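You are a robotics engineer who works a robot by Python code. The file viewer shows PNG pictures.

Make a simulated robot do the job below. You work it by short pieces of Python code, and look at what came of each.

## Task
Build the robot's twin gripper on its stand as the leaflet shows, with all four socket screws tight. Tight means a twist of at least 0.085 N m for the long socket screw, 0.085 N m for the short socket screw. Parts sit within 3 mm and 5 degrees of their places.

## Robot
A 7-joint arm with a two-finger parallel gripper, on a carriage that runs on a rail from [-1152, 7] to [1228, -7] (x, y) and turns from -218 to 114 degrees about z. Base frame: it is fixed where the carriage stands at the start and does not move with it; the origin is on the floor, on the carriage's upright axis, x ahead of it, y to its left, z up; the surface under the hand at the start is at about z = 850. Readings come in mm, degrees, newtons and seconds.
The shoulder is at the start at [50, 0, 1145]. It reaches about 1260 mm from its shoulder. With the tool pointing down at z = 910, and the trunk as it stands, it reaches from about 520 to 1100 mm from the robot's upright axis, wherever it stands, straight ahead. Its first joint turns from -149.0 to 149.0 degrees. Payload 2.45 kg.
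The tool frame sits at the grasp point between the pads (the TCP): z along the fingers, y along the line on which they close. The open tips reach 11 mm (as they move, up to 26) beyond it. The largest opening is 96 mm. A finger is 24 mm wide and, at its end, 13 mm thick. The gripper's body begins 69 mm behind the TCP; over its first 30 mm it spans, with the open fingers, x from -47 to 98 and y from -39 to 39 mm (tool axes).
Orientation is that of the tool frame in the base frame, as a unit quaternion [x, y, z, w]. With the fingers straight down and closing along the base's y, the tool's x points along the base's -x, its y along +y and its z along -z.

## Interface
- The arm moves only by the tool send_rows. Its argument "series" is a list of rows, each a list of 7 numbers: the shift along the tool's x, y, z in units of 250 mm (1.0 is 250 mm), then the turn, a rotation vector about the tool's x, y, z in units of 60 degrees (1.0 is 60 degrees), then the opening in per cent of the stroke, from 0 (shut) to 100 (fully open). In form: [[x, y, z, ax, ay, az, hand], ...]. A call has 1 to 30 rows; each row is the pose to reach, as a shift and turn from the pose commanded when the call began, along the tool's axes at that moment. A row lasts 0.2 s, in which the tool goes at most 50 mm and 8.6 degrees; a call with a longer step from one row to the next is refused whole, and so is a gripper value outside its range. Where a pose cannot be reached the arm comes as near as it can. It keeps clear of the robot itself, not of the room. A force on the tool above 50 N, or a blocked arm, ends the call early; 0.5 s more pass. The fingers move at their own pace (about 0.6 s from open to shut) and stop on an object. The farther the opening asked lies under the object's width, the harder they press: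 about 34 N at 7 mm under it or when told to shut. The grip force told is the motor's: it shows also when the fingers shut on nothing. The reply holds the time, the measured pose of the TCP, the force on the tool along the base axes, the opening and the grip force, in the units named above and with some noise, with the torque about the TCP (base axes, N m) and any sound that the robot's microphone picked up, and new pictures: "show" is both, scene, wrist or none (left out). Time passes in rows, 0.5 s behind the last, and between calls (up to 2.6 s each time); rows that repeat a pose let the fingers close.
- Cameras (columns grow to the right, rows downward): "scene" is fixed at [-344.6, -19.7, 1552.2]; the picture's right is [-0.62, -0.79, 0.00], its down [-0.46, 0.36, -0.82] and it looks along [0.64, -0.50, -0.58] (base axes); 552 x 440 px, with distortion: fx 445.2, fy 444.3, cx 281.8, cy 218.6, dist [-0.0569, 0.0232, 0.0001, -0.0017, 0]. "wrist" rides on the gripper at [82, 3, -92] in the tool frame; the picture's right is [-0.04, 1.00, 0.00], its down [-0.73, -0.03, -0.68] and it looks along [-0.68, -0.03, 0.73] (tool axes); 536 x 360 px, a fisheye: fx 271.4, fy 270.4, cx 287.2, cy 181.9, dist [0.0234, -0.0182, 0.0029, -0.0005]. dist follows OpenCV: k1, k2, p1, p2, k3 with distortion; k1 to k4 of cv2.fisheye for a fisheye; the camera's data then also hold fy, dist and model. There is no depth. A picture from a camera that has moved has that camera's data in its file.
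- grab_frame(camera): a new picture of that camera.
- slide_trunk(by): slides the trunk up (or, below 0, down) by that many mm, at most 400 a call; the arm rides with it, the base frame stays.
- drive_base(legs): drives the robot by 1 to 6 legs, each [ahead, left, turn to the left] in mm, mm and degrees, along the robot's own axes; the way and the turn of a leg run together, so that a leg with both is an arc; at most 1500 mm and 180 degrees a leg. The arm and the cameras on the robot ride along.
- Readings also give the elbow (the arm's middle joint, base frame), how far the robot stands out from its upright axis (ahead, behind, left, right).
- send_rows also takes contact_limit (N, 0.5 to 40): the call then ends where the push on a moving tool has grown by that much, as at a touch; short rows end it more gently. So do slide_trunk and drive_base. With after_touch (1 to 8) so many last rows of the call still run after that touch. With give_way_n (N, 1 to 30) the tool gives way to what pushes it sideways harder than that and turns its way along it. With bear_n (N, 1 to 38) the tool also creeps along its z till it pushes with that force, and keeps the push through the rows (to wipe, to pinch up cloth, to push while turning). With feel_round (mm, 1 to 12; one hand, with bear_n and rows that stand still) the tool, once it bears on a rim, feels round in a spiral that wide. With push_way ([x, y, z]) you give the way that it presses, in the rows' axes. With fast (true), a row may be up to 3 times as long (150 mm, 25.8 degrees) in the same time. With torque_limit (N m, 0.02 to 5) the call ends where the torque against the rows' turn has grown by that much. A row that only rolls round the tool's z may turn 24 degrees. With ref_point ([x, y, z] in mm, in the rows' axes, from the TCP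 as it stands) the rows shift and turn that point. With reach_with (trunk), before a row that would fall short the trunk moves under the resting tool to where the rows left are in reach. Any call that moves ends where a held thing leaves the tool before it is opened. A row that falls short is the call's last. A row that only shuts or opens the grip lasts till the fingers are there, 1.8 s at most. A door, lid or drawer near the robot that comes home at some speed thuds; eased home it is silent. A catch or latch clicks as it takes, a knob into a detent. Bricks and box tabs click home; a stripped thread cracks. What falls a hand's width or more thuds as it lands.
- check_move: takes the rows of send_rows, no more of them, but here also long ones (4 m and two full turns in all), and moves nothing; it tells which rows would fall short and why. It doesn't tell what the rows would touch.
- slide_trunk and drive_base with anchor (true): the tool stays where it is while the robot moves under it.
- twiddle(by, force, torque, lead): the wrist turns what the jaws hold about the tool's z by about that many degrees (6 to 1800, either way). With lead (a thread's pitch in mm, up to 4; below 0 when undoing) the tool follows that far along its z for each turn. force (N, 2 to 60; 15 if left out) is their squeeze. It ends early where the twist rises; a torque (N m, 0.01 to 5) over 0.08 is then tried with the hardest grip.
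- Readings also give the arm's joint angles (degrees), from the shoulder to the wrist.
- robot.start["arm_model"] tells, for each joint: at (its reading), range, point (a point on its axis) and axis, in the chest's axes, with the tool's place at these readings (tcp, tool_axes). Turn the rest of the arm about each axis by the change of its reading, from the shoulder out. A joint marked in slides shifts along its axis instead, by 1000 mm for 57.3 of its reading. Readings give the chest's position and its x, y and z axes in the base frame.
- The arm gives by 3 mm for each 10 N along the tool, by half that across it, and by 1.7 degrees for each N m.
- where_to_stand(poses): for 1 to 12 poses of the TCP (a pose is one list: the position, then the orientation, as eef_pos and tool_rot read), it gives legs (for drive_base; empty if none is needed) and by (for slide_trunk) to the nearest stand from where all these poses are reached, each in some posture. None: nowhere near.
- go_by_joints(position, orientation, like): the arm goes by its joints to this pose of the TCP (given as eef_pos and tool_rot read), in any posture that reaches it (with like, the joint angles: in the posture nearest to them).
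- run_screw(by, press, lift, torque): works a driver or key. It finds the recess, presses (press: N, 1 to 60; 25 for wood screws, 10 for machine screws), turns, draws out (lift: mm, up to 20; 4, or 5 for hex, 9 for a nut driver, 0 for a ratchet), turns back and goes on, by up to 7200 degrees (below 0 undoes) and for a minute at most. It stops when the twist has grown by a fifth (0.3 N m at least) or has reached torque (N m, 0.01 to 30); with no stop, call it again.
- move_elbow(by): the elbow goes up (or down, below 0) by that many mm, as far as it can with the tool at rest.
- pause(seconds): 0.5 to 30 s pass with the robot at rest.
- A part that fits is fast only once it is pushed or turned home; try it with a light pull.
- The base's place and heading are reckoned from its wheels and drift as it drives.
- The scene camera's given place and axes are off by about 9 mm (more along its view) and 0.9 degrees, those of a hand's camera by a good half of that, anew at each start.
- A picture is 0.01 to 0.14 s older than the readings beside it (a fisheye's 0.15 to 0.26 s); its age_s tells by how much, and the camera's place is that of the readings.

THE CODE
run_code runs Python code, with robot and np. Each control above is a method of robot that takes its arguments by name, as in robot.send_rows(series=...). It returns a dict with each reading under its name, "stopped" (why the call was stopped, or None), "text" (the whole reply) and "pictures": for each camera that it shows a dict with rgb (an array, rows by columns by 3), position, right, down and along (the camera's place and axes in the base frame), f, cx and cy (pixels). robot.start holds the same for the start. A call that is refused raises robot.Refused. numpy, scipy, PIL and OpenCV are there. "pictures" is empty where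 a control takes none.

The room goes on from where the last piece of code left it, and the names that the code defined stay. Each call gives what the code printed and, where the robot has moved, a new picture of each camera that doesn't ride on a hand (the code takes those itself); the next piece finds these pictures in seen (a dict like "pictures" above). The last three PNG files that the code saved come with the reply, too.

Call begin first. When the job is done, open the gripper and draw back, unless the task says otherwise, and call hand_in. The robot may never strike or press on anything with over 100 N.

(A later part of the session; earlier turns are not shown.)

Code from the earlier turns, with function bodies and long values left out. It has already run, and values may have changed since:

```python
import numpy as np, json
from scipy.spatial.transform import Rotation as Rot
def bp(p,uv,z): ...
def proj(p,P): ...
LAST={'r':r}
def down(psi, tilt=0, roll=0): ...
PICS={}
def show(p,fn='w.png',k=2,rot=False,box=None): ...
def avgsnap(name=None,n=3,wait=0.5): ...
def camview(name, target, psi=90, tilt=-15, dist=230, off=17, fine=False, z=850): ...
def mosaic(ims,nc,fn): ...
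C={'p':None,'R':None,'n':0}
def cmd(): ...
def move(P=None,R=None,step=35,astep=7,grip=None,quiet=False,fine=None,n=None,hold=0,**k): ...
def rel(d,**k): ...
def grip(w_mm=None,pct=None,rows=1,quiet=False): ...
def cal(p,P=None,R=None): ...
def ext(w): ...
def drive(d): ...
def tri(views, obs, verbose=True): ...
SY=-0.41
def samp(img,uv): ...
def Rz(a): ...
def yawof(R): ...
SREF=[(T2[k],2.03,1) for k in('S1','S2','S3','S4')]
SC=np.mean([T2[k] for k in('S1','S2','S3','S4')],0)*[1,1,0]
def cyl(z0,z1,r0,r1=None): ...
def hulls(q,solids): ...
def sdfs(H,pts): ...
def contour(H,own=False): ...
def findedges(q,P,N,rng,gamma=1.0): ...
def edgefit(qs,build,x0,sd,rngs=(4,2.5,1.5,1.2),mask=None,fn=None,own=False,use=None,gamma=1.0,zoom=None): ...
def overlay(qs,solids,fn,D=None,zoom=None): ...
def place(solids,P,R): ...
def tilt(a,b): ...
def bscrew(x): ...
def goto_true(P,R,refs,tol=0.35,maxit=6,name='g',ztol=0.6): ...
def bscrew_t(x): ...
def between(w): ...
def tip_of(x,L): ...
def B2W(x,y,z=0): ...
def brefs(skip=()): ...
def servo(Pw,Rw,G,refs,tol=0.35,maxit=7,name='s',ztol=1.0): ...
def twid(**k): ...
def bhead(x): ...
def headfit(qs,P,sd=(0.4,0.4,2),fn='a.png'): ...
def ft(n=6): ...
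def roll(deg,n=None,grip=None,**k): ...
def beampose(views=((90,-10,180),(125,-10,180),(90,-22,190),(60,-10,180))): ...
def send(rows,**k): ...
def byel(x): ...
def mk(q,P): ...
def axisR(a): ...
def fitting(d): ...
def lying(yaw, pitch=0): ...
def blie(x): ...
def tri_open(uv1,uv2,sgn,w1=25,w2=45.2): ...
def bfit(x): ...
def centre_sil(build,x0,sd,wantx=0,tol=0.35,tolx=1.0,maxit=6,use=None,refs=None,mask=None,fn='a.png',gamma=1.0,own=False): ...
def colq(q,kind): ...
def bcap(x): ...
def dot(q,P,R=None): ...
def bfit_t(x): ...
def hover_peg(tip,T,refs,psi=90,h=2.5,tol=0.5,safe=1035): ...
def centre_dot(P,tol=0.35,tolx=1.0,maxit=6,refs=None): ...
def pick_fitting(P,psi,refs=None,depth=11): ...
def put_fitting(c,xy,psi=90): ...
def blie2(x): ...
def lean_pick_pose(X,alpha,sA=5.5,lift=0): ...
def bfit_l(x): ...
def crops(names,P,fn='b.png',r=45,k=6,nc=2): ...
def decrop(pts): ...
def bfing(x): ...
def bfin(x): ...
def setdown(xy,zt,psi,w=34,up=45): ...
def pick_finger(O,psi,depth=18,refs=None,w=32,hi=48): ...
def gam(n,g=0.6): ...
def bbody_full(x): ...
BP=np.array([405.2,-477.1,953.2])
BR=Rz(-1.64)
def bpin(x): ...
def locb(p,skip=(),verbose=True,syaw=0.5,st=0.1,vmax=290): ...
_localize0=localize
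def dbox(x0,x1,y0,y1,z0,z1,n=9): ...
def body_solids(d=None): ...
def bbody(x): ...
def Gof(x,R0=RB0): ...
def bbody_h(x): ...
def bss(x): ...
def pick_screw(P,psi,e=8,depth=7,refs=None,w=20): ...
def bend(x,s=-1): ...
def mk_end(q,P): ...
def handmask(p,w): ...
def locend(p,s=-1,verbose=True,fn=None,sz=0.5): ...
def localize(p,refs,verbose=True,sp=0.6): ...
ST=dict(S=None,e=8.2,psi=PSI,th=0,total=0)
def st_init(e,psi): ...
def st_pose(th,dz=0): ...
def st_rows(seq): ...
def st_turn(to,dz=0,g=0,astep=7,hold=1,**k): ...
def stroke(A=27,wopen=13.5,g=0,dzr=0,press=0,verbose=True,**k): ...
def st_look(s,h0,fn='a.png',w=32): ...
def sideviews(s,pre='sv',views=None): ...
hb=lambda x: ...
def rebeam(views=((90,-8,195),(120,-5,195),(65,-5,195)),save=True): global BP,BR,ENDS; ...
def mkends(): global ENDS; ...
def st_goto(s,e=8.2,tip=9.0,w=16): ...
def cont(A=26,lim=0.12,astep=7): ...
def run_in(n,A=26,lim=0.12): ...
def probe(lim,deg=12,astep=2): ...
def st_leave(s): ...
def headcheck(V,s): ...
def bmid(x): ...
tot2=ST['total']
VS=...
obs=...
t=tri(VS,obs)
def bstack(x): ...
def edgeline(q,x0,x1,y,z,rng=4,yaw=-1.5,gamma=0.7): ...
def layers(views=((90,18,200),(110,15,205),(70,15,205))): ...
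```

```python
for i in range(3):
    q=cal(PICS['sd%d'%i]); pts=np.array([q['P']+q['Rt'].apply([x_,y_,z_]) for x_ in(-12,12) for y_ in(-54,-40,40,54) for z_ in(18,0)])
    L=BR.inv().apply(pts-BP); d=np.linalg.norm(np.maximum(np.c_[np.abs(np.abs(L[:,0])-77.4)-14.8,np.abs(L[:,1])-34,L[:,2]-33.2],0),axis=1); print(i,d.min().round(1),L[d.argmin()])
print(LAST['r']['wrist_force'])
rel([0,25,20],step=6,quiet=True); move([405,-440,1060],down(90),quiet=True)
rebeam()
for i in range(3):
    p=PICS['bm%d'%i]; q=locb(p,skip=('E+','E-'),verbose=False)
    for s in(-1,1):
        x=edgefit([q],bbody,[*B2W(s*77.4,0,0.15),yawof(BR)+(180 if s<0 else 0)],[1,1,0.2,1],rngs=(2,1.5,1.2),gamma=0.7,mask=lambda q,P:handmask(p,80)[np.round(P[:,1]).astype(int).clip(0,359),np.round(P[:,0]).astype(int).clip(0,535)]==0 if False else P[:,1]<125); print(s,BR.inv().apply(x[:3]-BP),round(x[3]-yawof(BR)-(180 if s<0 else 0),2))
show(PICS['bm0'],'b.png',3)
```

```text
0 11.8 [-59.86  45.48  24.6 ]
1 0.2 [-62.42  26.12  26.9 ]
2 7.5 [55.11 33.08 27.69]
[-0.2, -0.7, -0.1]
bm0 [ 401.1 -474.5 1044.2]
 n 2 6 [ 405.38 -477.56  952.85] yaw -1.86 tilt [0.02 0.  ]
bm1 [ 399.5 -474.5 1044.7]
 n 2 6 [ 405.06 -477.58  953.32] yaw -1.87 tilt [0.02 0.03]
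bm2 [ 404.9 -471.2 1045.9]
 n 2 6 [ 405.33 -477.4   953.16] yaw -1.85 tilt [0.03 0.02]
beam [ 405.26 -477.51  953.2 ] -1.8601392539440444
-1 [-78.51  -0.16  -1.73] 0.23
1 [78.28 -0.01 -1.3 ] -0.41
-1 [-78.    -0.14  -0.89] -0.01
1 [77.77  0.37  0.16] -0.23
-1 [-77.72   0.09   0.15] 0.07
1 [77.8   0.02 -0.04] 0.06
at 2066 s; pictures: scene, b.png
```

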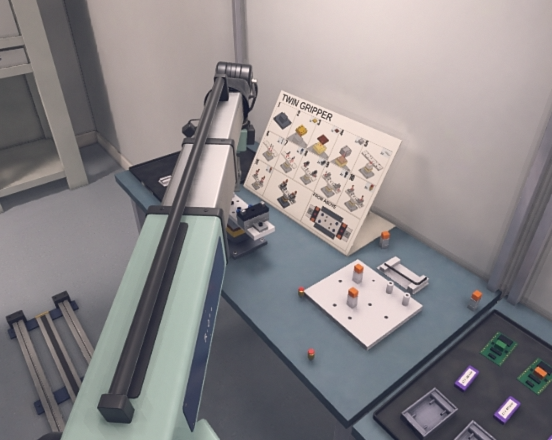

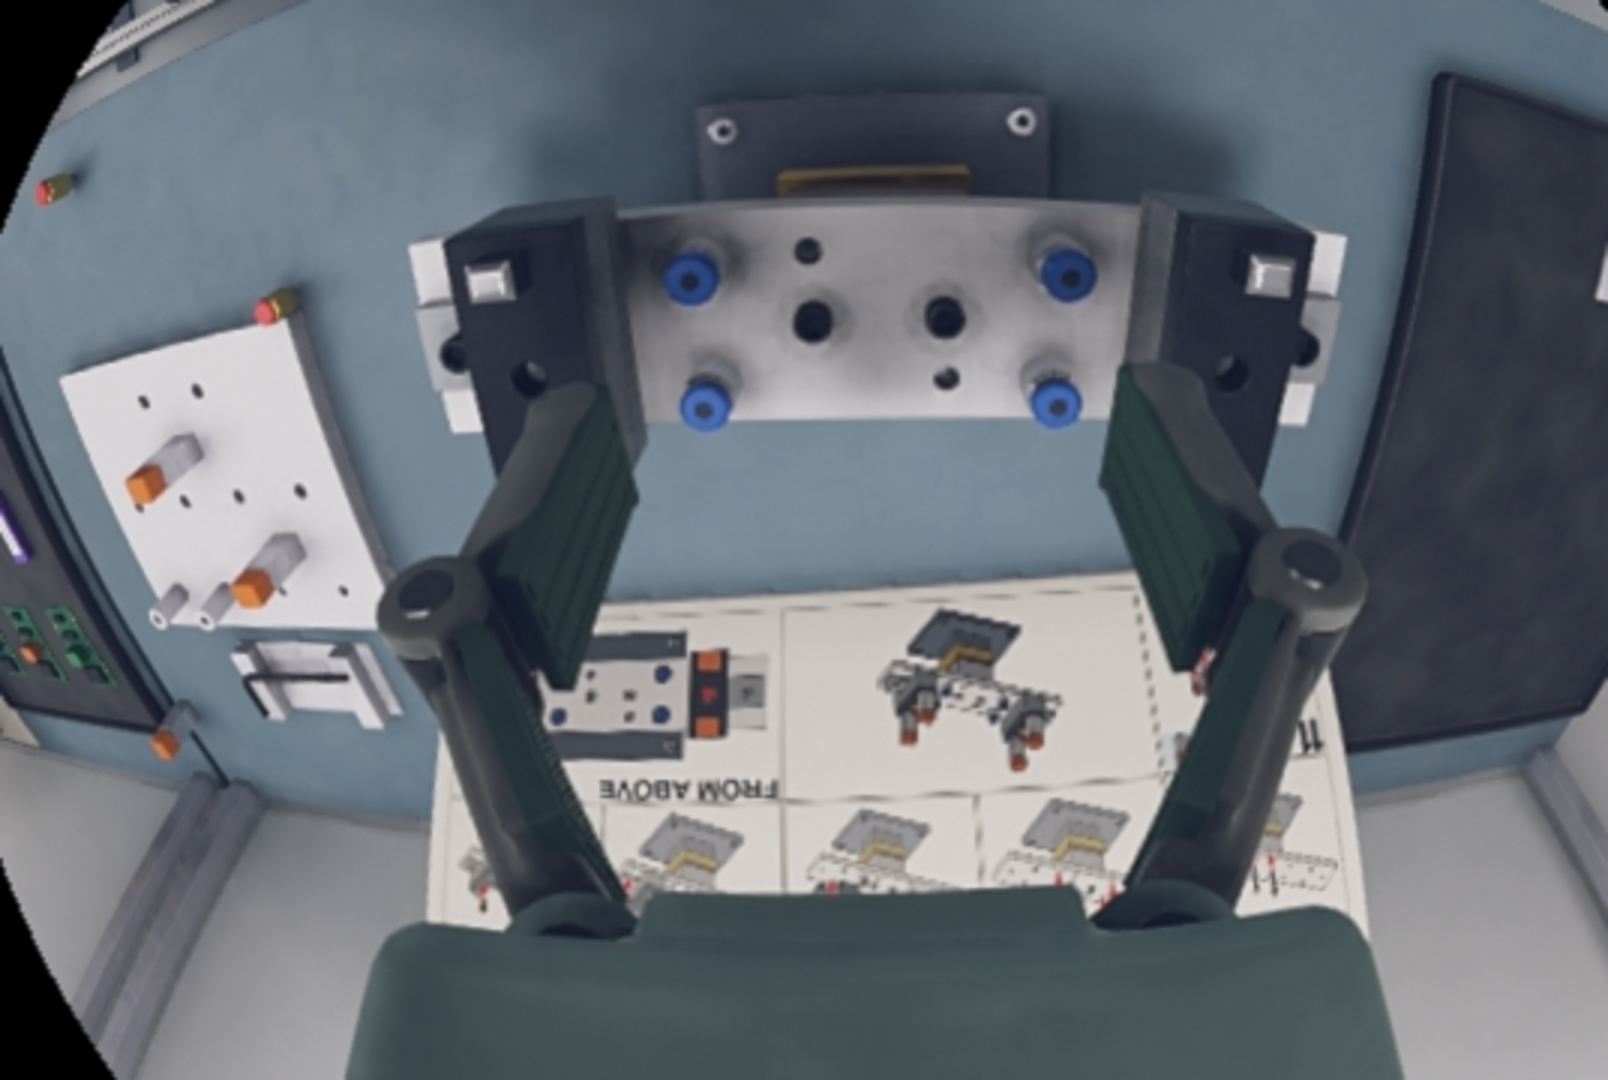

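```python
def handpts(w):
    e_=ext(w); pts=[]
    for sy in(-1,1):
        pts+= [[x_,sy*(w/2+y_),z_] for x_ in(-12,0,12) for y_ in(0,14) for z_ in np.arange(e_,e_-40,-6)]
        pts+= [[x_,sy*(w/2+y_),z_] for x_ in(-14,14) for y_ in(0,22) for z_ in np.arange(e_-38,-70,-8)]
    pts+=[[x_,y_,z_] for x_ in np.linspace(-47,98,12) for y_ in np.linspace(-40,40,7) for z_ in(-69,-99)]
    return np.array(pts,float)
EXTRA=[]
def obst():
    O=[((0,0,-6),(122,28,6)),((0,0,-55),(28,28,50)),((0,0,-97),(61,51,7))]
    for s in(-1,1):
        O+=[((s*77.4,0,16.6),(15,34,16.6)),((s*42,0,9.6),(6.5,22.5,9.6)),((s*106,0,7),(14,12,7))]+[((s*77.4,t*26,39),(5,4,6)) for t in(-1,1)]
    return O+EXTRA
def clear(P,R,w=None):
    w=LAST['r']['grip_width'] if w is None else w
    L=BR.inv().apply(np.array(P)+R.apply(handpts(w))-BP)
    return min(np.linalg.norm(np.maximum(np.abs(L-c)-h,0),axis=1).min() for c,h in obst())
def pathclear(P,R):
    p0,R0=cmd(); rv=(R0.inv()*R).as_rotvec()
    return min(clear(p0+(np.array(P)-p0)*t,R0*Rot.from_rotvec(rv*t)) for t in np.linspace(0.1,1,10))
def camview(name,target,psi=90,tilt=-15,dist=230,off=17,fine=False,z=850,need=9):
    R=down(psi,tilt); a=np.radians(43-off); d=R.apply([-np.sin(a),0,np.cos(a)])
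    T=np.array([target[0],target[1],z if len(target)<3 else target[2]],float)
    while clear(T-d*dist-R.apply([82,3,-92]),R)<need: dist+=5
    P=T-d*dist-R.apply([82,3,-92])
    if pathclear(P,R)<need-1:
        zz=max(C['p'][2],P[2],1085); move([*C['p'][:2],zz],quiet=True); move([*P[:2],zz],R,quiet=True); assert pathclear(P,R)>3
    move(P,R,fine=fine,quiet=True); p=avgsnap(name); print(name,p['tcp'],'dist',dist); return p
move([330,-470,1075],down(30),quiet=True); r=drive(170)
ST['total']=tot2
st_goto(1,tip=9.0)
grip(13.5,quiet=True)
print(run_in(10,A=25))
```

```text
t=2068.9 pos [499.5, -469.4, 1074.1] yaw 30.4 z [-0.002, 0.001, -1.0] F [0.3, 0.1, 0.3] T [0.03, 0.06, -0.01] w 79.5 g 0.1  
[-36.4, -1.1, 0.1] [-36.4, 0.5, 1155.0]
 err [ 1.59  0.1  -0.28] n 1 rot [-0.14 -0.12 -0.29]
 err [ 0.08 -0.06 -0.7 ] n 1 rot [-0.16 -0.08 -0.16]
 err [ 0.19 -0.01  0.32] n 1 rot [-0.13 -0.06 -0.22]
tot 1220 th -25 [518.9, -484.5, 989.2] F [1.58, -0.06, 0.32] T [0.01, -0.03, 0.03] w 8.8 None
tot 1270 th -25 [517.8, -483.7, 988.0] F [0.82, -0.29, 2.13] T [0.03, -0.02, 0.02] w 8.8 None
tot 1320 th -25 [519.1, -484.8, 988.6] F [1.71, -0.12, 0.17] T [-0.02, 0.0, -0.02] w 9.6 None
tot 1370 th -25 [518.0, -484.5, 988.9] F [0.65, 0.0, -0.36] T [0.04, -0.05, 0.03] w 10.1 None
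tot 1420 th -25 [518.6, -484.3, 988.3] F [1.17, -0.34, 0.01] T [0.01, 0.0, 0.05] w 10.1 None
tot 1470 th -25 [519.0, -483.2, 989.0] F [0.72, 0.29, 0.74] T [0.02, 0.0, 0.05] w 8.8 None
tot 1497 th -2 [517.8, -479.5, 988.3] F None T [0.0, 0.0, 0.02] w 9.4 stopped in row 5: the torque grew by the amount asked; the c
  cont tot 1503 th -8.4 [520.0, -484.2, 987.8] F [-0.4, -0.6, 1.1] T [-0.04, 0.03, -0.05] stopped in row 3: the torque grew by the
seat
at 2120 s; pictures: scene
```

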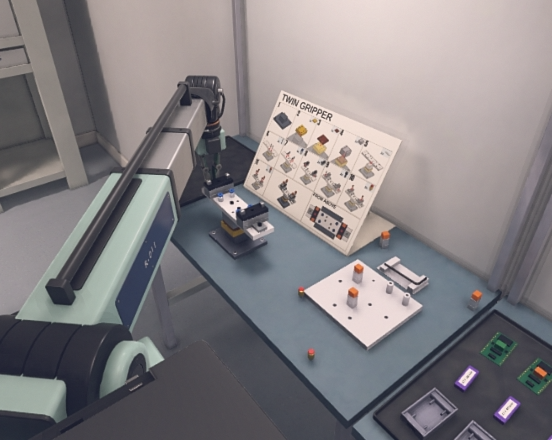

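```python
for lim in (0.12,0.12,0.14,0.14,0.16,0.19,0.12,0.12): probe(lim)
```

```text
lim 0.12 turned 0.6 F [0.0, 0.9, -0.2] T [0.04, 0.0, -0.03] STOP
  lim 0.12 turned 0.8 F [-1.0, 0.6, 0.4] T [-0.03, 0.0, -0.04] STOP
  lim 0.14 turned 0.8 F [0.1, 0.7, -0.4] T [0.0, 0.0, -0.04] STOP
  lim 0.14 turned 0.9 F [-0.9, 0.2, 0.4] T [0.02, 0.02, -0.09] STOP
  lim 0.16 turned 1.4 F [-0.6, -0.7, -0.1] T [-0.02, 0.01, -0.05] STOP
  lim 0.19 turned 4.3 F [-0.6, -0.4, -0.4] T [0.02, 0.04, -0.02] STOP
  lim 0.12 turned 12.0 F [-0.2, -0.4, 2.1] T [-0.02, 0.01, 0.06] ran
  lim 0.12 turned 12.0 F [0.5, -1.0, -0.1] T [0.0, -0.01, -0.04] ran
at 2134 s; pictures: scene
```

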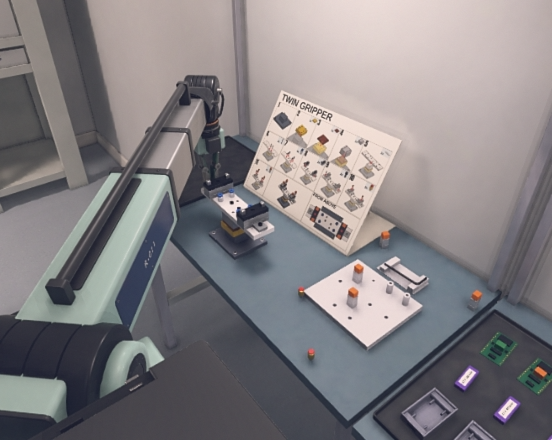

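```python
print(LAST['r']['text'])
x,q=st_look(1,13.2); PICS['after2']=PICS['s']
def fresh(lim,th0=6,deg=10,astep=2):
    grip(13.5,quiet=True); st_turn(th0,g=100*13.5/96,astep=8,hold=1); T0=ft(2)[1]; grip(pct=0,rows=2,quiet=True); F,T=ft(3)
    print(' base T',T0[2].round(3),'->',T[2].round(3),'F',F,'w',LAST['r']['grip_width'],end=' '); return probe(lim,deg,astep)
for lim in (0.06,0.09,0.11): fresh(lim)
```

```text
time: 2133.9
eef_pos: [520.4, -482.7, 990.1]
tool_rot: [0.999, -0.051, 0.001, 0.0]
wrist_force: [0.5, -1.0, -0.1]
wrist_torque: [0.0, -0.01, -0.04]
grip_width: 9.1
grasp_force: 33.8
joint angles: [43.8, 94.2, 7.0, 7.0, 0.0, -94.1, 142.4]
elbow: [451.3, -410.7, 1199.8]
joints allow a turn about the tool's z of: [30.0, -310.0]
trunk travel left (down, up): [-659.0, 51.0]
robot x, y, heading: [-35.2, 5.7, 0.4]
stands out: [1476.0, 1327.0, 240.0, 538.0]
chest position: [-36.1, 0.4, 1155.0]
chest axes: [[1.0, 0.0058, 0.0], [-0.0058, 1.0, 0.0001], [0.0, -0.0001, 1.0]]
 locend [ 0.57 -0.12 -0.35 -0.2 ]
 head [106.71  -0.11  13.72] pivot/tips [107.28  -0.21  10.4 ]
 base T 0.02 -> -0.01 F [-0.07  0.5  -0.04] w 9.9   lim 0.06 turned 10.0 F [-2.2, -0.2, 0.5] T [0.01, 0.06, -0.01] ran
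 base T -0.015 -> -0.05 F [ 0.27  0.25 -0.04] w 10.1   lim 0.09 turned 10.0 F [0.4, -1.2, 0.8] T [-0.07, 0.01, 0.0] ran
 base T -0.01 -> -0.037 F [-0.14  0.54 -0.15] w 10.1   lim 0.11 turned 10.0 F [2.3, 0.2, 3.4] T [0.04, -0.02, 0.0] ran
at 2157 s; pictures: scene, a.png
```

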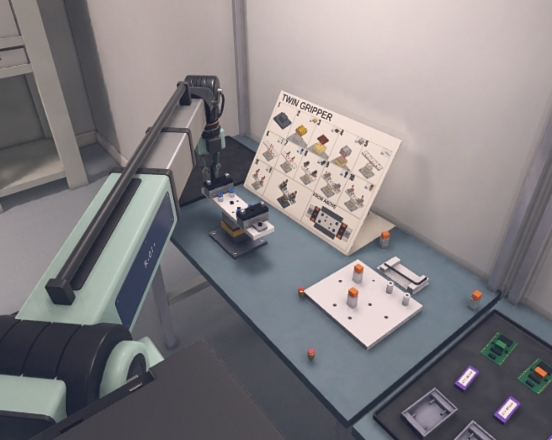

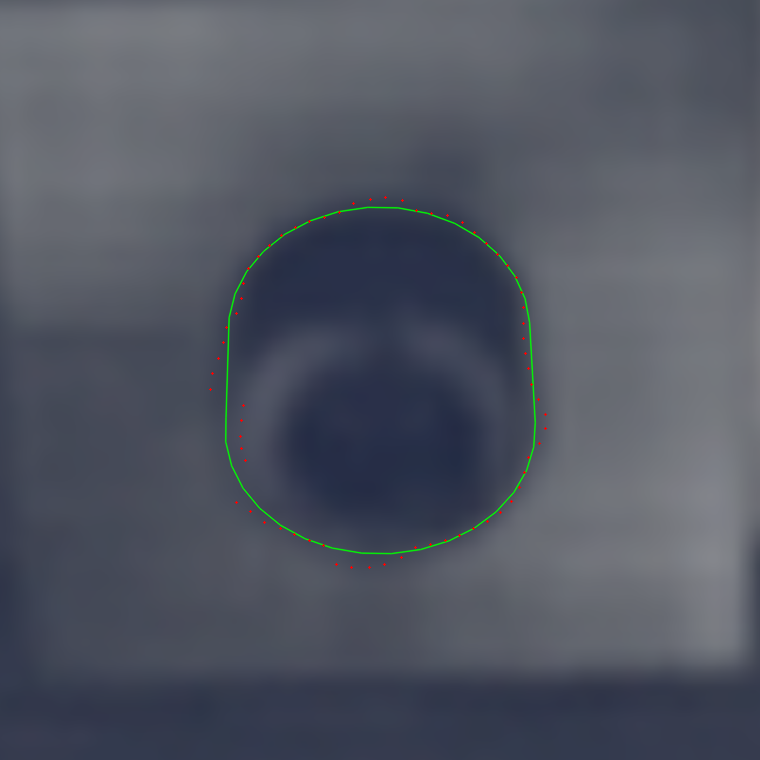

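```python
def run_log(n,A=25,lim=0.1):
    for i in range(n):
        r=stroke(A=A,dzr=2*A/360,torque_limit=lim)
        if r['stopped']: return r
r=run_log(8)
print(LAST['r']['text'])
```

```text
tot 1567 th 24 [521.4, -478.9, 989.1] F None T [0.03, 0.02, -0.03] w 9.8 stopped in row 2: the torque grew by the amount asked; the c
time: 2160.5
eef_pos: [521.4, -478.9, 989.1]
tool_rot: [0.982, 0.19, 0.0, 0.001]
wrist_force: [0.4, 0.9, 1.5]
wrist_torque: [0.03, 0.02, -0.03]
grip_width: 9.8
grasp_force: 33.9
joint angles: [43.7, 94.1, 6.9, 6.9, 0.0, -94.0, 114.8]
elbow: [451.7, -409.9, 1196.0]
joints allow a turn about the tool's z of: [50.0, -280.0]
trunk travel left (down, up): [-659.0, 51.0]
robot x, y, heading: [-35.2, 5.7, 0.4]
stands out: [1476.0, 1327.0, 241.0, 534.0]
chest position: [-36.1, 0.5, 1155.0]
chest axes: [[1.0, 0.0059, 0.0], [-0.0059, 1.0, -0.0001], [0.0, 0.0001, 1.0]]
stopped in row 2: the torque grew by the amount asked; the commanded pose is now the measured one
at 2161 s; pictures: scene
```

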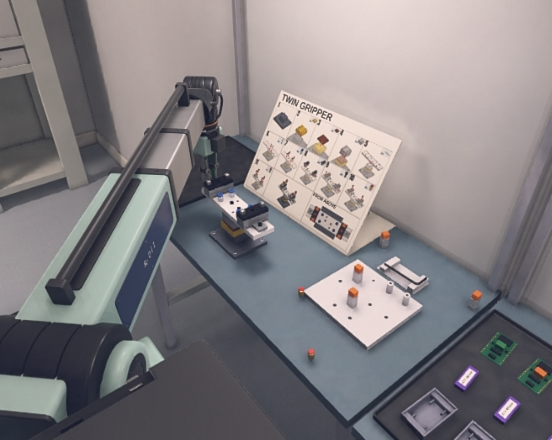

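```python
for lim in (0.08,0.10,0.12): probe(lim)
for lim,th0,ast in ((0.08,6,2),(0.10,20,2),(0.12,0,2),(0.12,10,6)): fresh(lim,th0=th0,astep=ast,deg=12)
```

```text
lim 0.08 turned 0.2 F [-0.1, -0.4, 0.5] T [-0.02, -0.02, -0.04] STOP
  lim 0.1 turned 0.4 F [0.7, 0.0, 1.0] T [0.02, -0.05, -0.03] STOP
  lim 0.12 turned 0.9 F [1.3, -1.4, 0.4] T [-0.01, 0.01, -0.09] STOP
 base T -0.02 -> -0.017 F [0.26 0.31 0.12] w 10.2   lim 0.08 turned 12.0 F [1.6, 1.0, 0.5] T [0.0, -0.04, -0.01] ran
 base T -0.01 -> 0.017 F [ 0.13 -0.33  0.12] w 9.8   lim 0.1 turned 0.5 F [-0.4, -0.8, -0.3] T [0.01, -0.07, -0.07] STOP
 base T 0.005 -> -0.027 F [0.45 0.11 0.17] w 9.4   lim 0.12 turned 12.0 F [0.4, -0.2, 1.1] T [-0.02, -0.02, 0.04] ran
 base T -0.025 -> -0.007 F [ 0.13  0.02 -0.13] w 10.1   lim 0.12 turned 12.0 F [0.8, -1.3, 0.4] T [-0.04, -0.01, -0.01] ran
at 2189 s; pictures: scene
```

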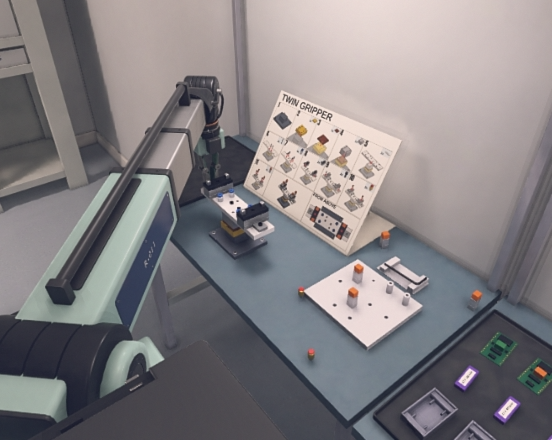

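```python
def hexang(qs,Pc,fn=None,k=40):
    # top face of the head, rectified and averaged over views
    g=np.arange(-6,6.01,0.1); X,Y_=np.meshgrid(g,-g); acc=0; out=[]
    for q in qs:
        W=np.array(Pc)+np.c_[X.ravel(),Y_.ravel(),np.zeros(X.size)]; im=samp(q['rgb'].astype(np.float32).mean(2),proj(q,W).reshape(*X.shape,2)); out.append(im)
    return out
def topviews(s,name='tv',offs=((0,0),(4,3),(-4,2)),w=80):
    V=[]; E=B2W(s*106.7,0,13.2)
    for i,(a,b) in enumerate(offs):
        R=down(90+s*(-15)+3*i,0); P=E+[a,b,0]-R.apply([50,2,42])
        while clear(P,R)<8: P[2]+=2
        if pathclear(P,R)<7:
            move([*C['p'][:2],1075],quiet=True); move([*P[:2],1075],R,quiet=True)
        move(P,R,quiet=True,step=15); V.append(avgsnap(name+'%d'%i,n=6)); print(V[-1]['tcp'],end=' ')
    return V
st_leave(1); grip(20,quiet=True)
V=topviews(1)
crops([gam('tv%d'%i,0.5) for i in range(3)],B2W(106.7,0,13),r=20,k=12,nc=3); show(PICS['tv0'],'a.png',3)
```

```text
[ 495.7 -527.8 1035. ] [ 504.7 -528.5 1033.4] [ 497.2 -528.5 1033.9]
at 2203 s; pictures: scene, b.png, a.png
```

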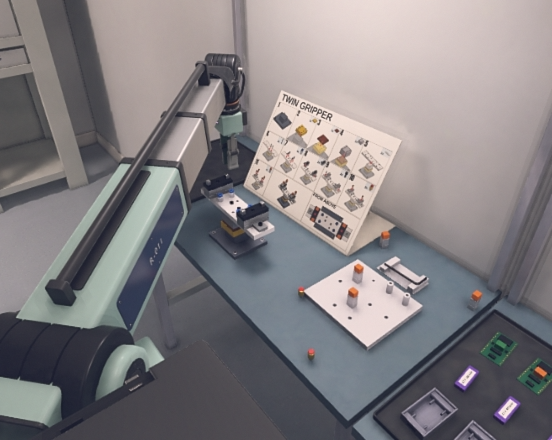

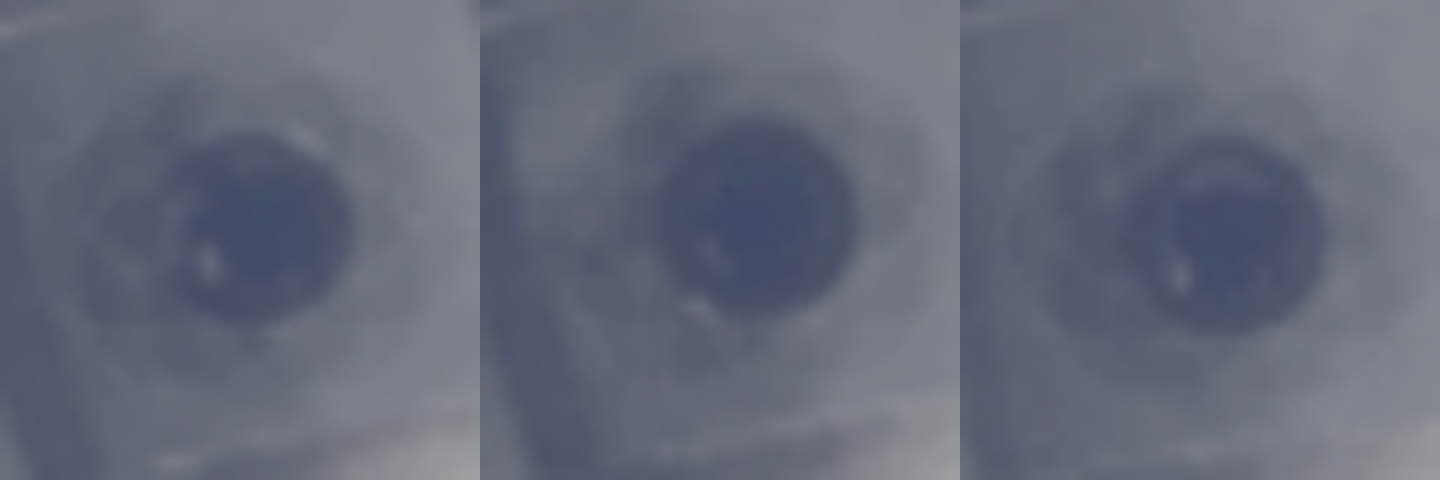

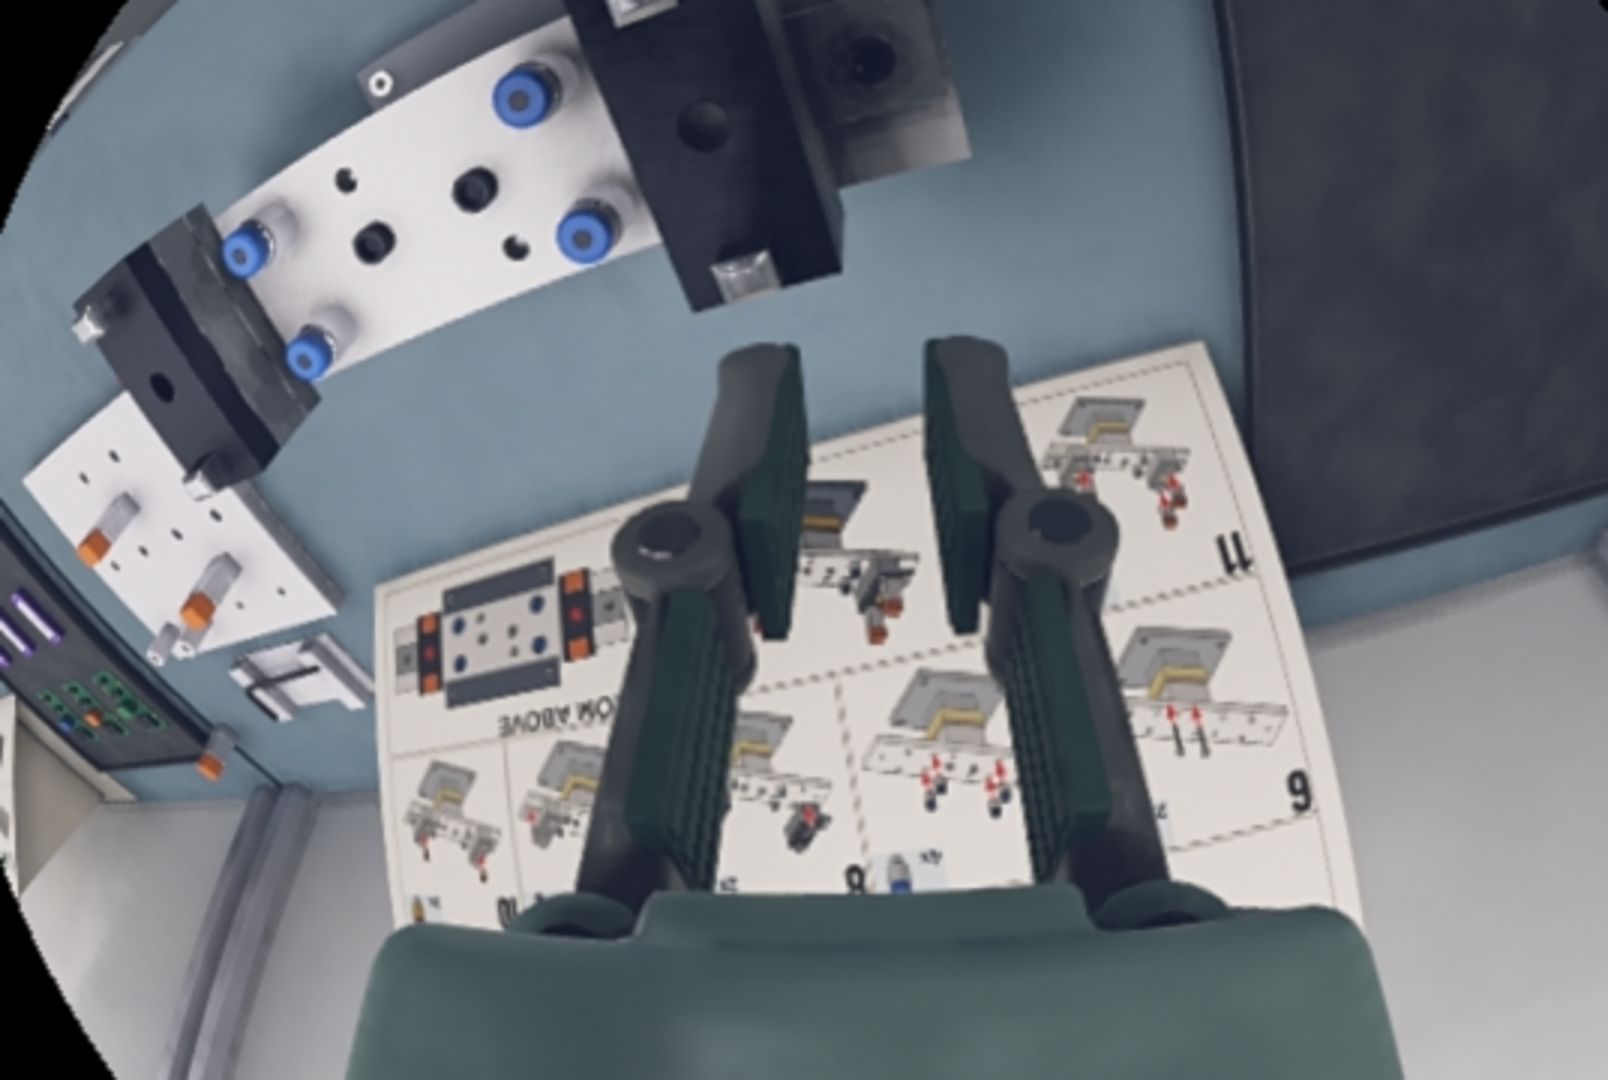

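```python
def hexviews(s,psis=(-25,0,25,50,80,105),tilt_=12,off=20,dist=150,pre='hx'):
    V=[]; import io,contextlib
    for i,ps in enumerate(psis):
        with contextlib.redirect_stdout(io.StringIO()):
            V.append(camview(pre+'%d'%i,B2W(s*106.7,0,13.2),psi=ps if s>0 else 180-ps,tilt=tilt_,dist=dist,off=off,need=7))
    return V
def hexrect(V,s,fn='a.png',P0=None):
    T=[];A=[]; g=np.arange(-6,6.01,0.05); X,Y_=np.meshgrid(g,-g); P0=B2W(s*106.7,0,13.2) if P0 is None else P0
    th=np.linspace(0,2*np.pi,72,endpoint=False); rr=np.arange(2.1,3.5,0.1); Z=[]
    for p in V:
        q=cal(p); x=edgefit([q],lambda x: place([cyl(-5.3,0,4.65)],x[:3],Rot.identity()),P0,[2,2,0],gamma=0.6,rngs=(4,2,1.2))
        gr=q['rgb'].astype(np.float32).mean(2)
        im=samp(gr,proj(q,x+np.c_[X.ravel(),Y_.ravel(),np.zeros(X.size)]).reshape(*X.shape,2)); m=np.hypot(X,Y_)<4.2
        lo,hi=np.percentile(im[m],[2,98]); T.append(np.clip((im-lo)/max(hi-lo,8),0,1)); A.append((im-lo))
        v=samp(gr,proj(q,x+np.c_[np.outer(np.cos(th),rr).ravel(),np.outer(np.sin(th),rr).ravel(),np.zeros(72*len(rr))]).reshape(72,len(rr),2)).mean(1)
        z=-(v*np.exp(6j*th)).mean()*2; Z.append(z); print('%.0f(%.1f,c%.0f)'%(np.degrees(np.angle(z))/6%60,abs(z),hi-lo),end=' ')
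    z=np.mean(Z); print('-> corner angle %.1f amp %.2f'%(np.degrees(np.angle(z))/6%60,abs(z)))
    a=np.mean(A,0); lo,hi=np.percentile(a[m],[2,98]); T.append(np.clip((a-lo)/(hi-lo),0,1))
    mosaic([np.repeat((255*t)[...,None],3,2).astype(np.uint8) for t in T],4,fn); return z
V=hexviews(1); z=hexrect(V,1)
crops([gam('hx%d'%i,0.6) for i in range(6)],B2W(106.7,0,12),r=20,k=11,nc=3)
```

```text
22(0.5,c19) 54(0.9,c24) 7(0.9,c33) 22(0.7,c32) 6(0.2,c26) 56(0.8,c18) -> corner angle 4.9 amp 0.28
at 2217 s; pictures: scene, a.png, b.png
```

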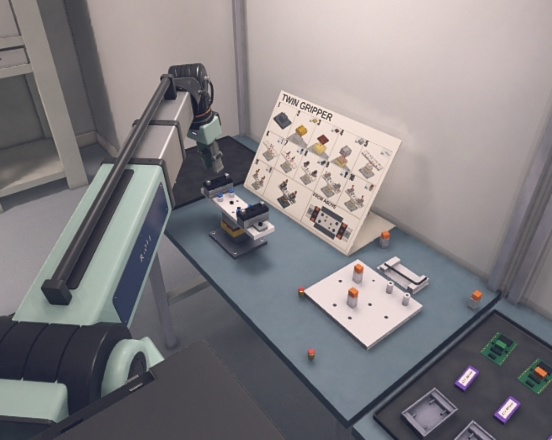

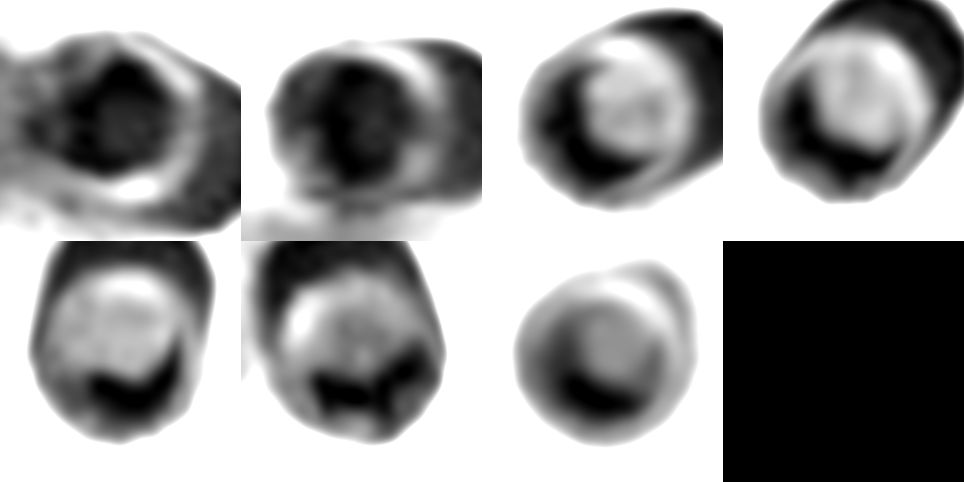

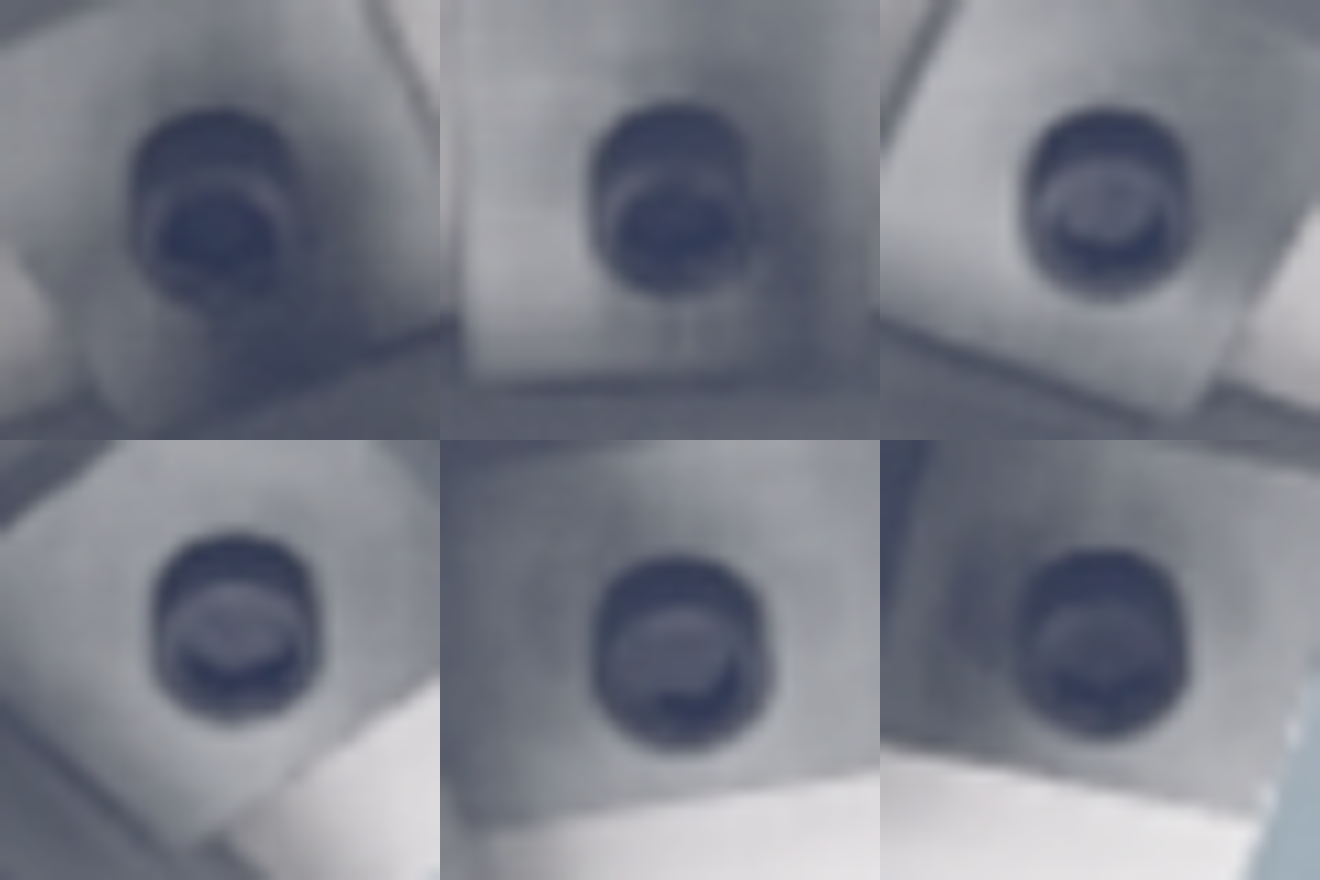

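```python
rebeam()
st_goto(1,tip=8.9)
def wmap(ths=(24,16,8,0,-8,-16,-24),lim=None):
    out=[]
    for th in ths:
        grip(14,quiet=True); st_turn(th,g=100*14/96,astep=8,hold=0); r=grip(pct=0,rows=2,quiet=True); s='%d:%.1f'%(th,r['grip_width'])
        if lim:
            r=st_turn(th-4,hold=0,astep=1.5,torque_limit=lim); s+=' STOP(%.1f)'%(th-ST['th']) if r['stopped'] else ' ran'
        out.append(s)
    print(' | '.join(out))
wmap(); wmap(ths=(24,16,8,0,-8,-16,-22),lim=0.1); wmap()
```

```text
bm0 [ 400.2 -476.2 1045.5] dist 195
 n 2 5 [ 406.05 -477.16  953.49] yaw -1.74 tilt [0.01 0.01]
bm1 [ 401.1 -473.2 1042.6] dist 195
 n 2 5 [ 406.08 -477.08  953.38] yaw -1.69 tilt [0.02 0.02]
bm2 [ 405.5 -470.2 1043.1] dist 195
 n 2 4 [ 406.15 -477.41  952.97] yaw -1.72 tilt [0.02 0.01]
beam [ 406.1  -477.22  953.2 ] -1.714969831446307
 err [0.19 0.66 0.49] n 1 rot [0.38 0.18 0.08]
 err [0.76 1.53 0.31] n 1 rot [0.43 0.19 0.01]
 err [-0.51 -0.21  0.4 ] n 1 rot [ 0.41  0.18 -0.02]
 err [-0.45 -0.18  0.46] n 1 rot [ 0.41  0.18 -0.02]
 err [0.72 0.09 0.55] n 1 rot [0.4  0.2  0.01]
 err [-0.43  0.04  0.33] n 1 rot [ 0.39  0.21 -0.04]
 err [-0.47 -0.02  0.23] n 1 rot [ 0.39  0.21 -0.09]
24:9.7 | 16:10.0 | 8:10.1 | 0:9.5 | -8:9.4 | -16:8.9 | -24:9.2
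24:9.5 STOP(0.5) | 16:10.1 STOP(1.0) | 8:10.4 ran | 0:9.5 ran | -8:9.1 ran | -16:8.9 STOP(0.6) | -22:9.3 STOP(0.6)
24:9.8 | 16:10.2 | 8:9.8 | 0:9.8 | -8:9.2 | -16:8.8 | -24:9.2
at 2297 s; pictures: scene
```

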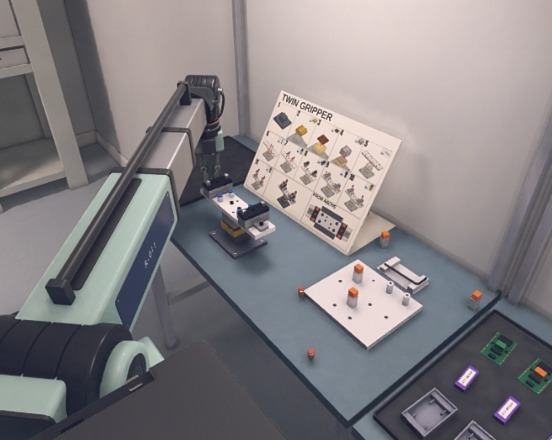

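```python
for lim,th0 in ((0.14,-15),(0.14,-17),(0.16,-16)):
    grip(14,quiet=True); st_turn(th0,g=100*14/96,astep=8,hold=1); grip(pct=0,rows=2,quiet=True); F,T=ft(4)
    r=st_turn(th0-6,hold=0,astep=1.0,torque_limit=lim); print(lim,'base',T[2].round(3),'w',r['grip_width'],'turned %.1f'%(th0-ST['th']),'STOP' if r['stopped'] else 'ran',r['wrist_force'])
wmap()
st_leave(1)
V=sideviews(1,views=[(180,30,185),(140,40,190),(95,50,205),(90,10,190)])
headcheck(V,1)
crops([gam('sv%d'%i,0.7) for i in range(4)],B2W(106.7,0,10),r=30,k=9)
```

```text
0.14 base 0.005 w 8.9 turned 4.3 STOP [-0.1, 0.1, 0.7]
0.14 base -0.01 w 8.7 turned 4.2 STOP [-0.6, 0.5, 0.1]
0.16 base -0.012 w 8.6 turned 6.0 ran [-3.3, -0.3, 0.7]
24:9.1 | 16:9.8 | 8:10.1 | 0:9.6 | -8:9.8 | -16:8.6 | -24:8.7
sv0 [ 551.8 -476.3 1020.9] dist 185
sv1 [ 553.  -444.5 1014.1] dist 190
sv2 [ 516.  -401.3 1004.1] dist 205
sv3 [ 510.5 -456.5 1036. ] dist 190
 locend [0.55 1.73 0.39 0.85]
 locend [ 1.13  1.04 -0.14  0.88]
 locend [-1.31 -1.22 -1.15  1.12]
 locend [ 0.34  0.91 -0.95  0.84]
[106.7    0.05  13.59] h 5.102278924874262 bottom 8.48640368208919 r 4.5538052973881165
[106.67   0.03  12.65] h 4.359946555708579 bottom 8.28813597329065 r 4.645755417643713
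[106.84  -0.    14.33] h 5.349267883251551 bottom 8.983281294571952 r 4.495050173471254
[106.61  -0.    13.92] h 5.004913103789976 bottom 8.913405491895332 r 4.655618516611539
at 2352 s; pictures: scene, a.png, b.png
```

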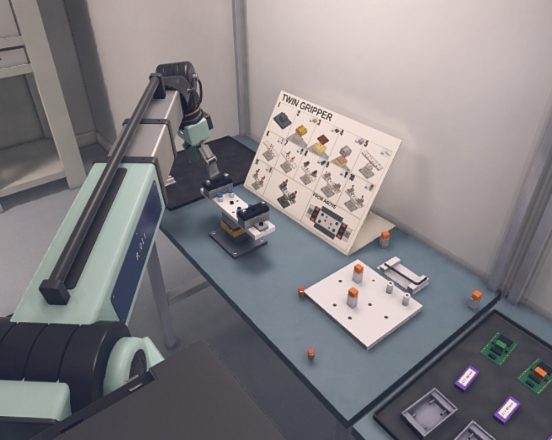

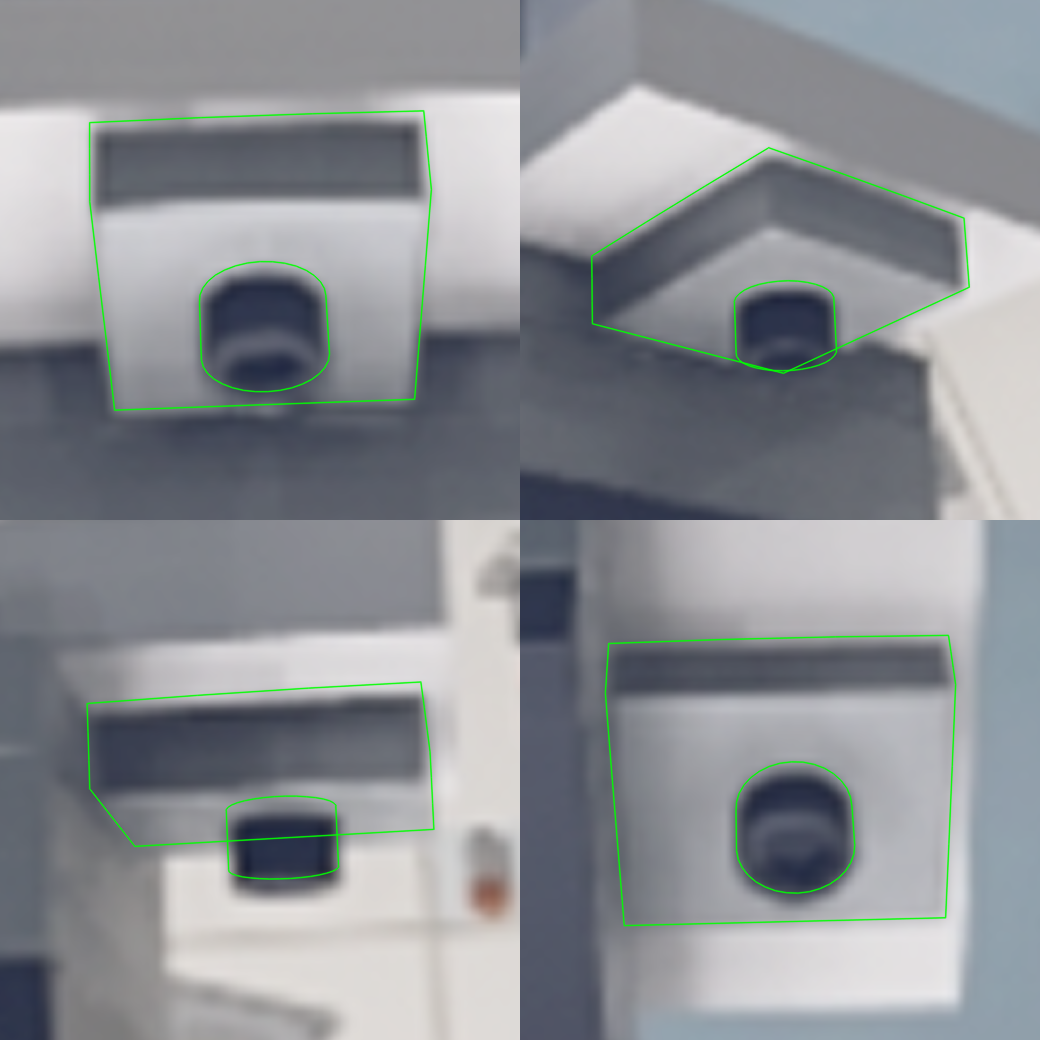

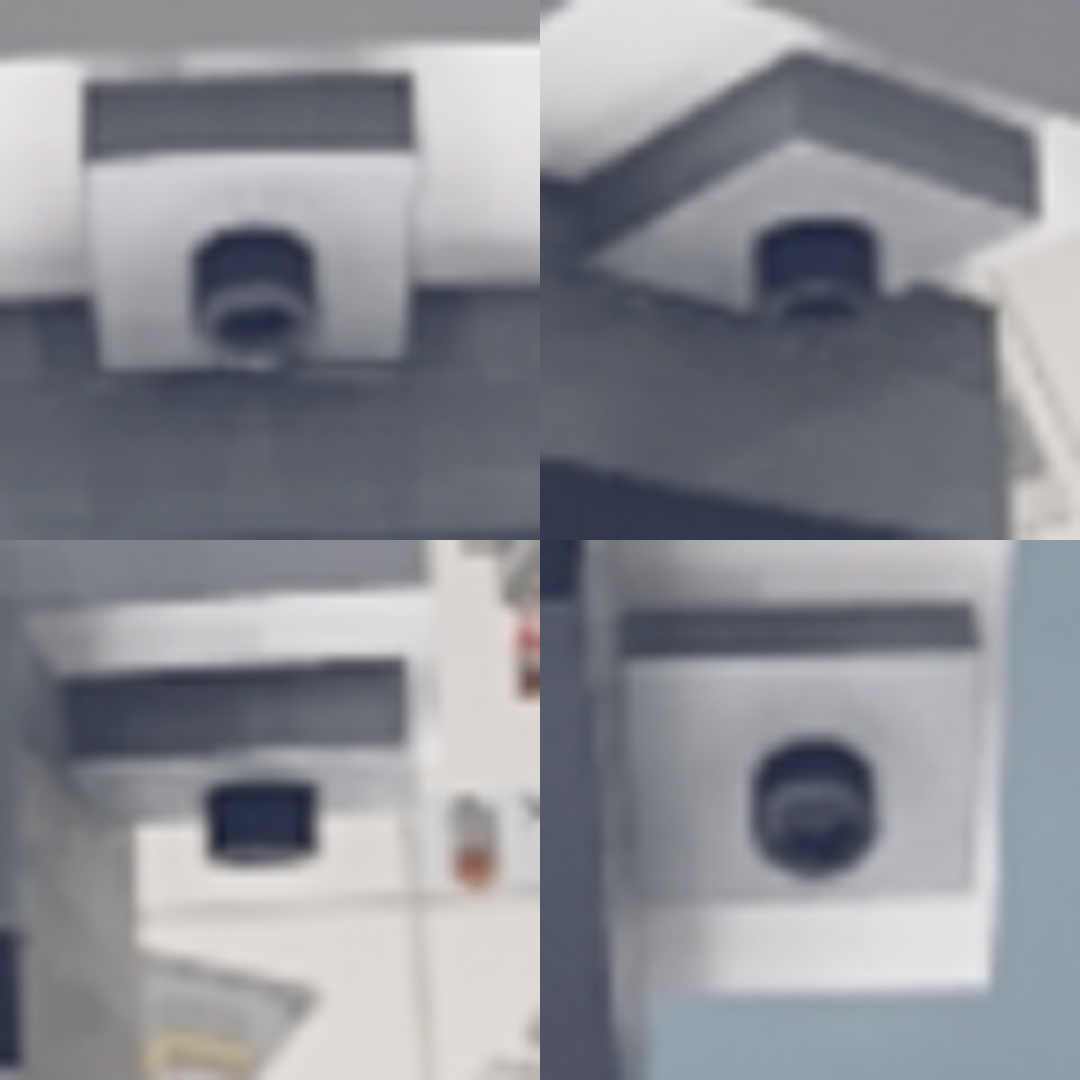

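```python
move([*C['p'][:2],1075],quiet=True); move([520,-470,1075],down(90),quiet=True); r=drive(-170)
rebeam()
st_goto(-1,tip=8.9)
wmap(ths=(24,16,8,0,-8,-16,-22),lim=0.1)
```

```text
t=2355.5 pos [346.0, -471.5, 1075.7] yaw 90.0 z [-0.003, 0.003, -1.0] F [-0.6, 0.4, -0.4] T [0.01, -0.01, 0.01] w 80.0 g 0.1  
[-211.4, 2.9, 0.4] [-209.1, 1.7, 1155.1]
bm0 [ 402.2 -474.9 1044.1] dist 195
 n 2 6 [ 405.68 -477.38  952.54] yaw -0.88 tilt [0.06 0.03]
bm1 [ 398.8 -472.8 1041.5] dist 195
 n 1 6 [ 406.24 -477.72  952.47] yaw -0.81 tilt [-0.01  0.03]
bm2 [ 404.1 -470.4 1046.4] dist 195
 n 2 6 [ 405.83 -477.56  952.81] yaw -0.86 tilt [0.06 0.  ]
beam [ 405.91 -477.55  953.2 ] -0.8481920141825082
 err [-1.41  0.97  0.22] n 1 rot [-0.21 -0.06  0.17]
 err [-0.22 -0.17  0.6 ] n 1 rot [-0.16 -0.02  0.19]
 err [ 0.63 -0.54 -0.23] n 1 rot [-0.19 -0.04  0.08]
 err [ 0.71 -0.58  0.49] n 1 rot [-0.17 -0.    0.08]
 err [-0.13  0.34  0.54] n 1 rot [-0.22 -0.11  0.13]
24:9.7 ran | 16:9.4 ran | 8:9.2 STOP(1.2) | 0:0.0 ran | -8:9.3 STOP(0.6) | -16:10.0 STOP(0.6) | -22:10.4 ran
at 2405 s; pictures: scene
```

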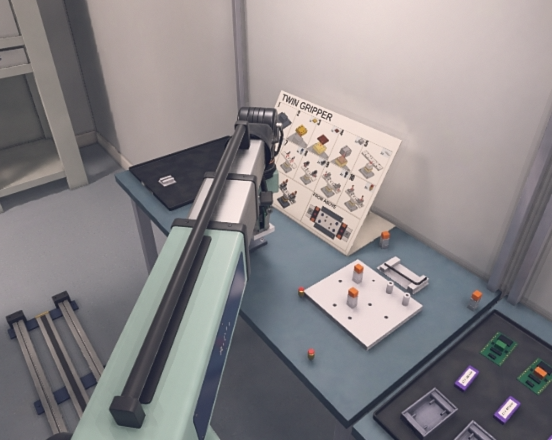

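```python
x,q=st_look(-1,13.4)
pp=dict(PICS['s']); pp['rgb']=(255*(pp['rgb']/255.)**0.55).astype(np.uint8); show(pp,'b.png',5,box=(170,30,410,200))
```

```text
locend [-0.11  0.71 -0.99 -0.37]
 head [-106.7    -0.03   13.67] pivot/tips [-105.18   -0.56    9.99]
at 2409 s; pictures: scene, a.png, b.png
```

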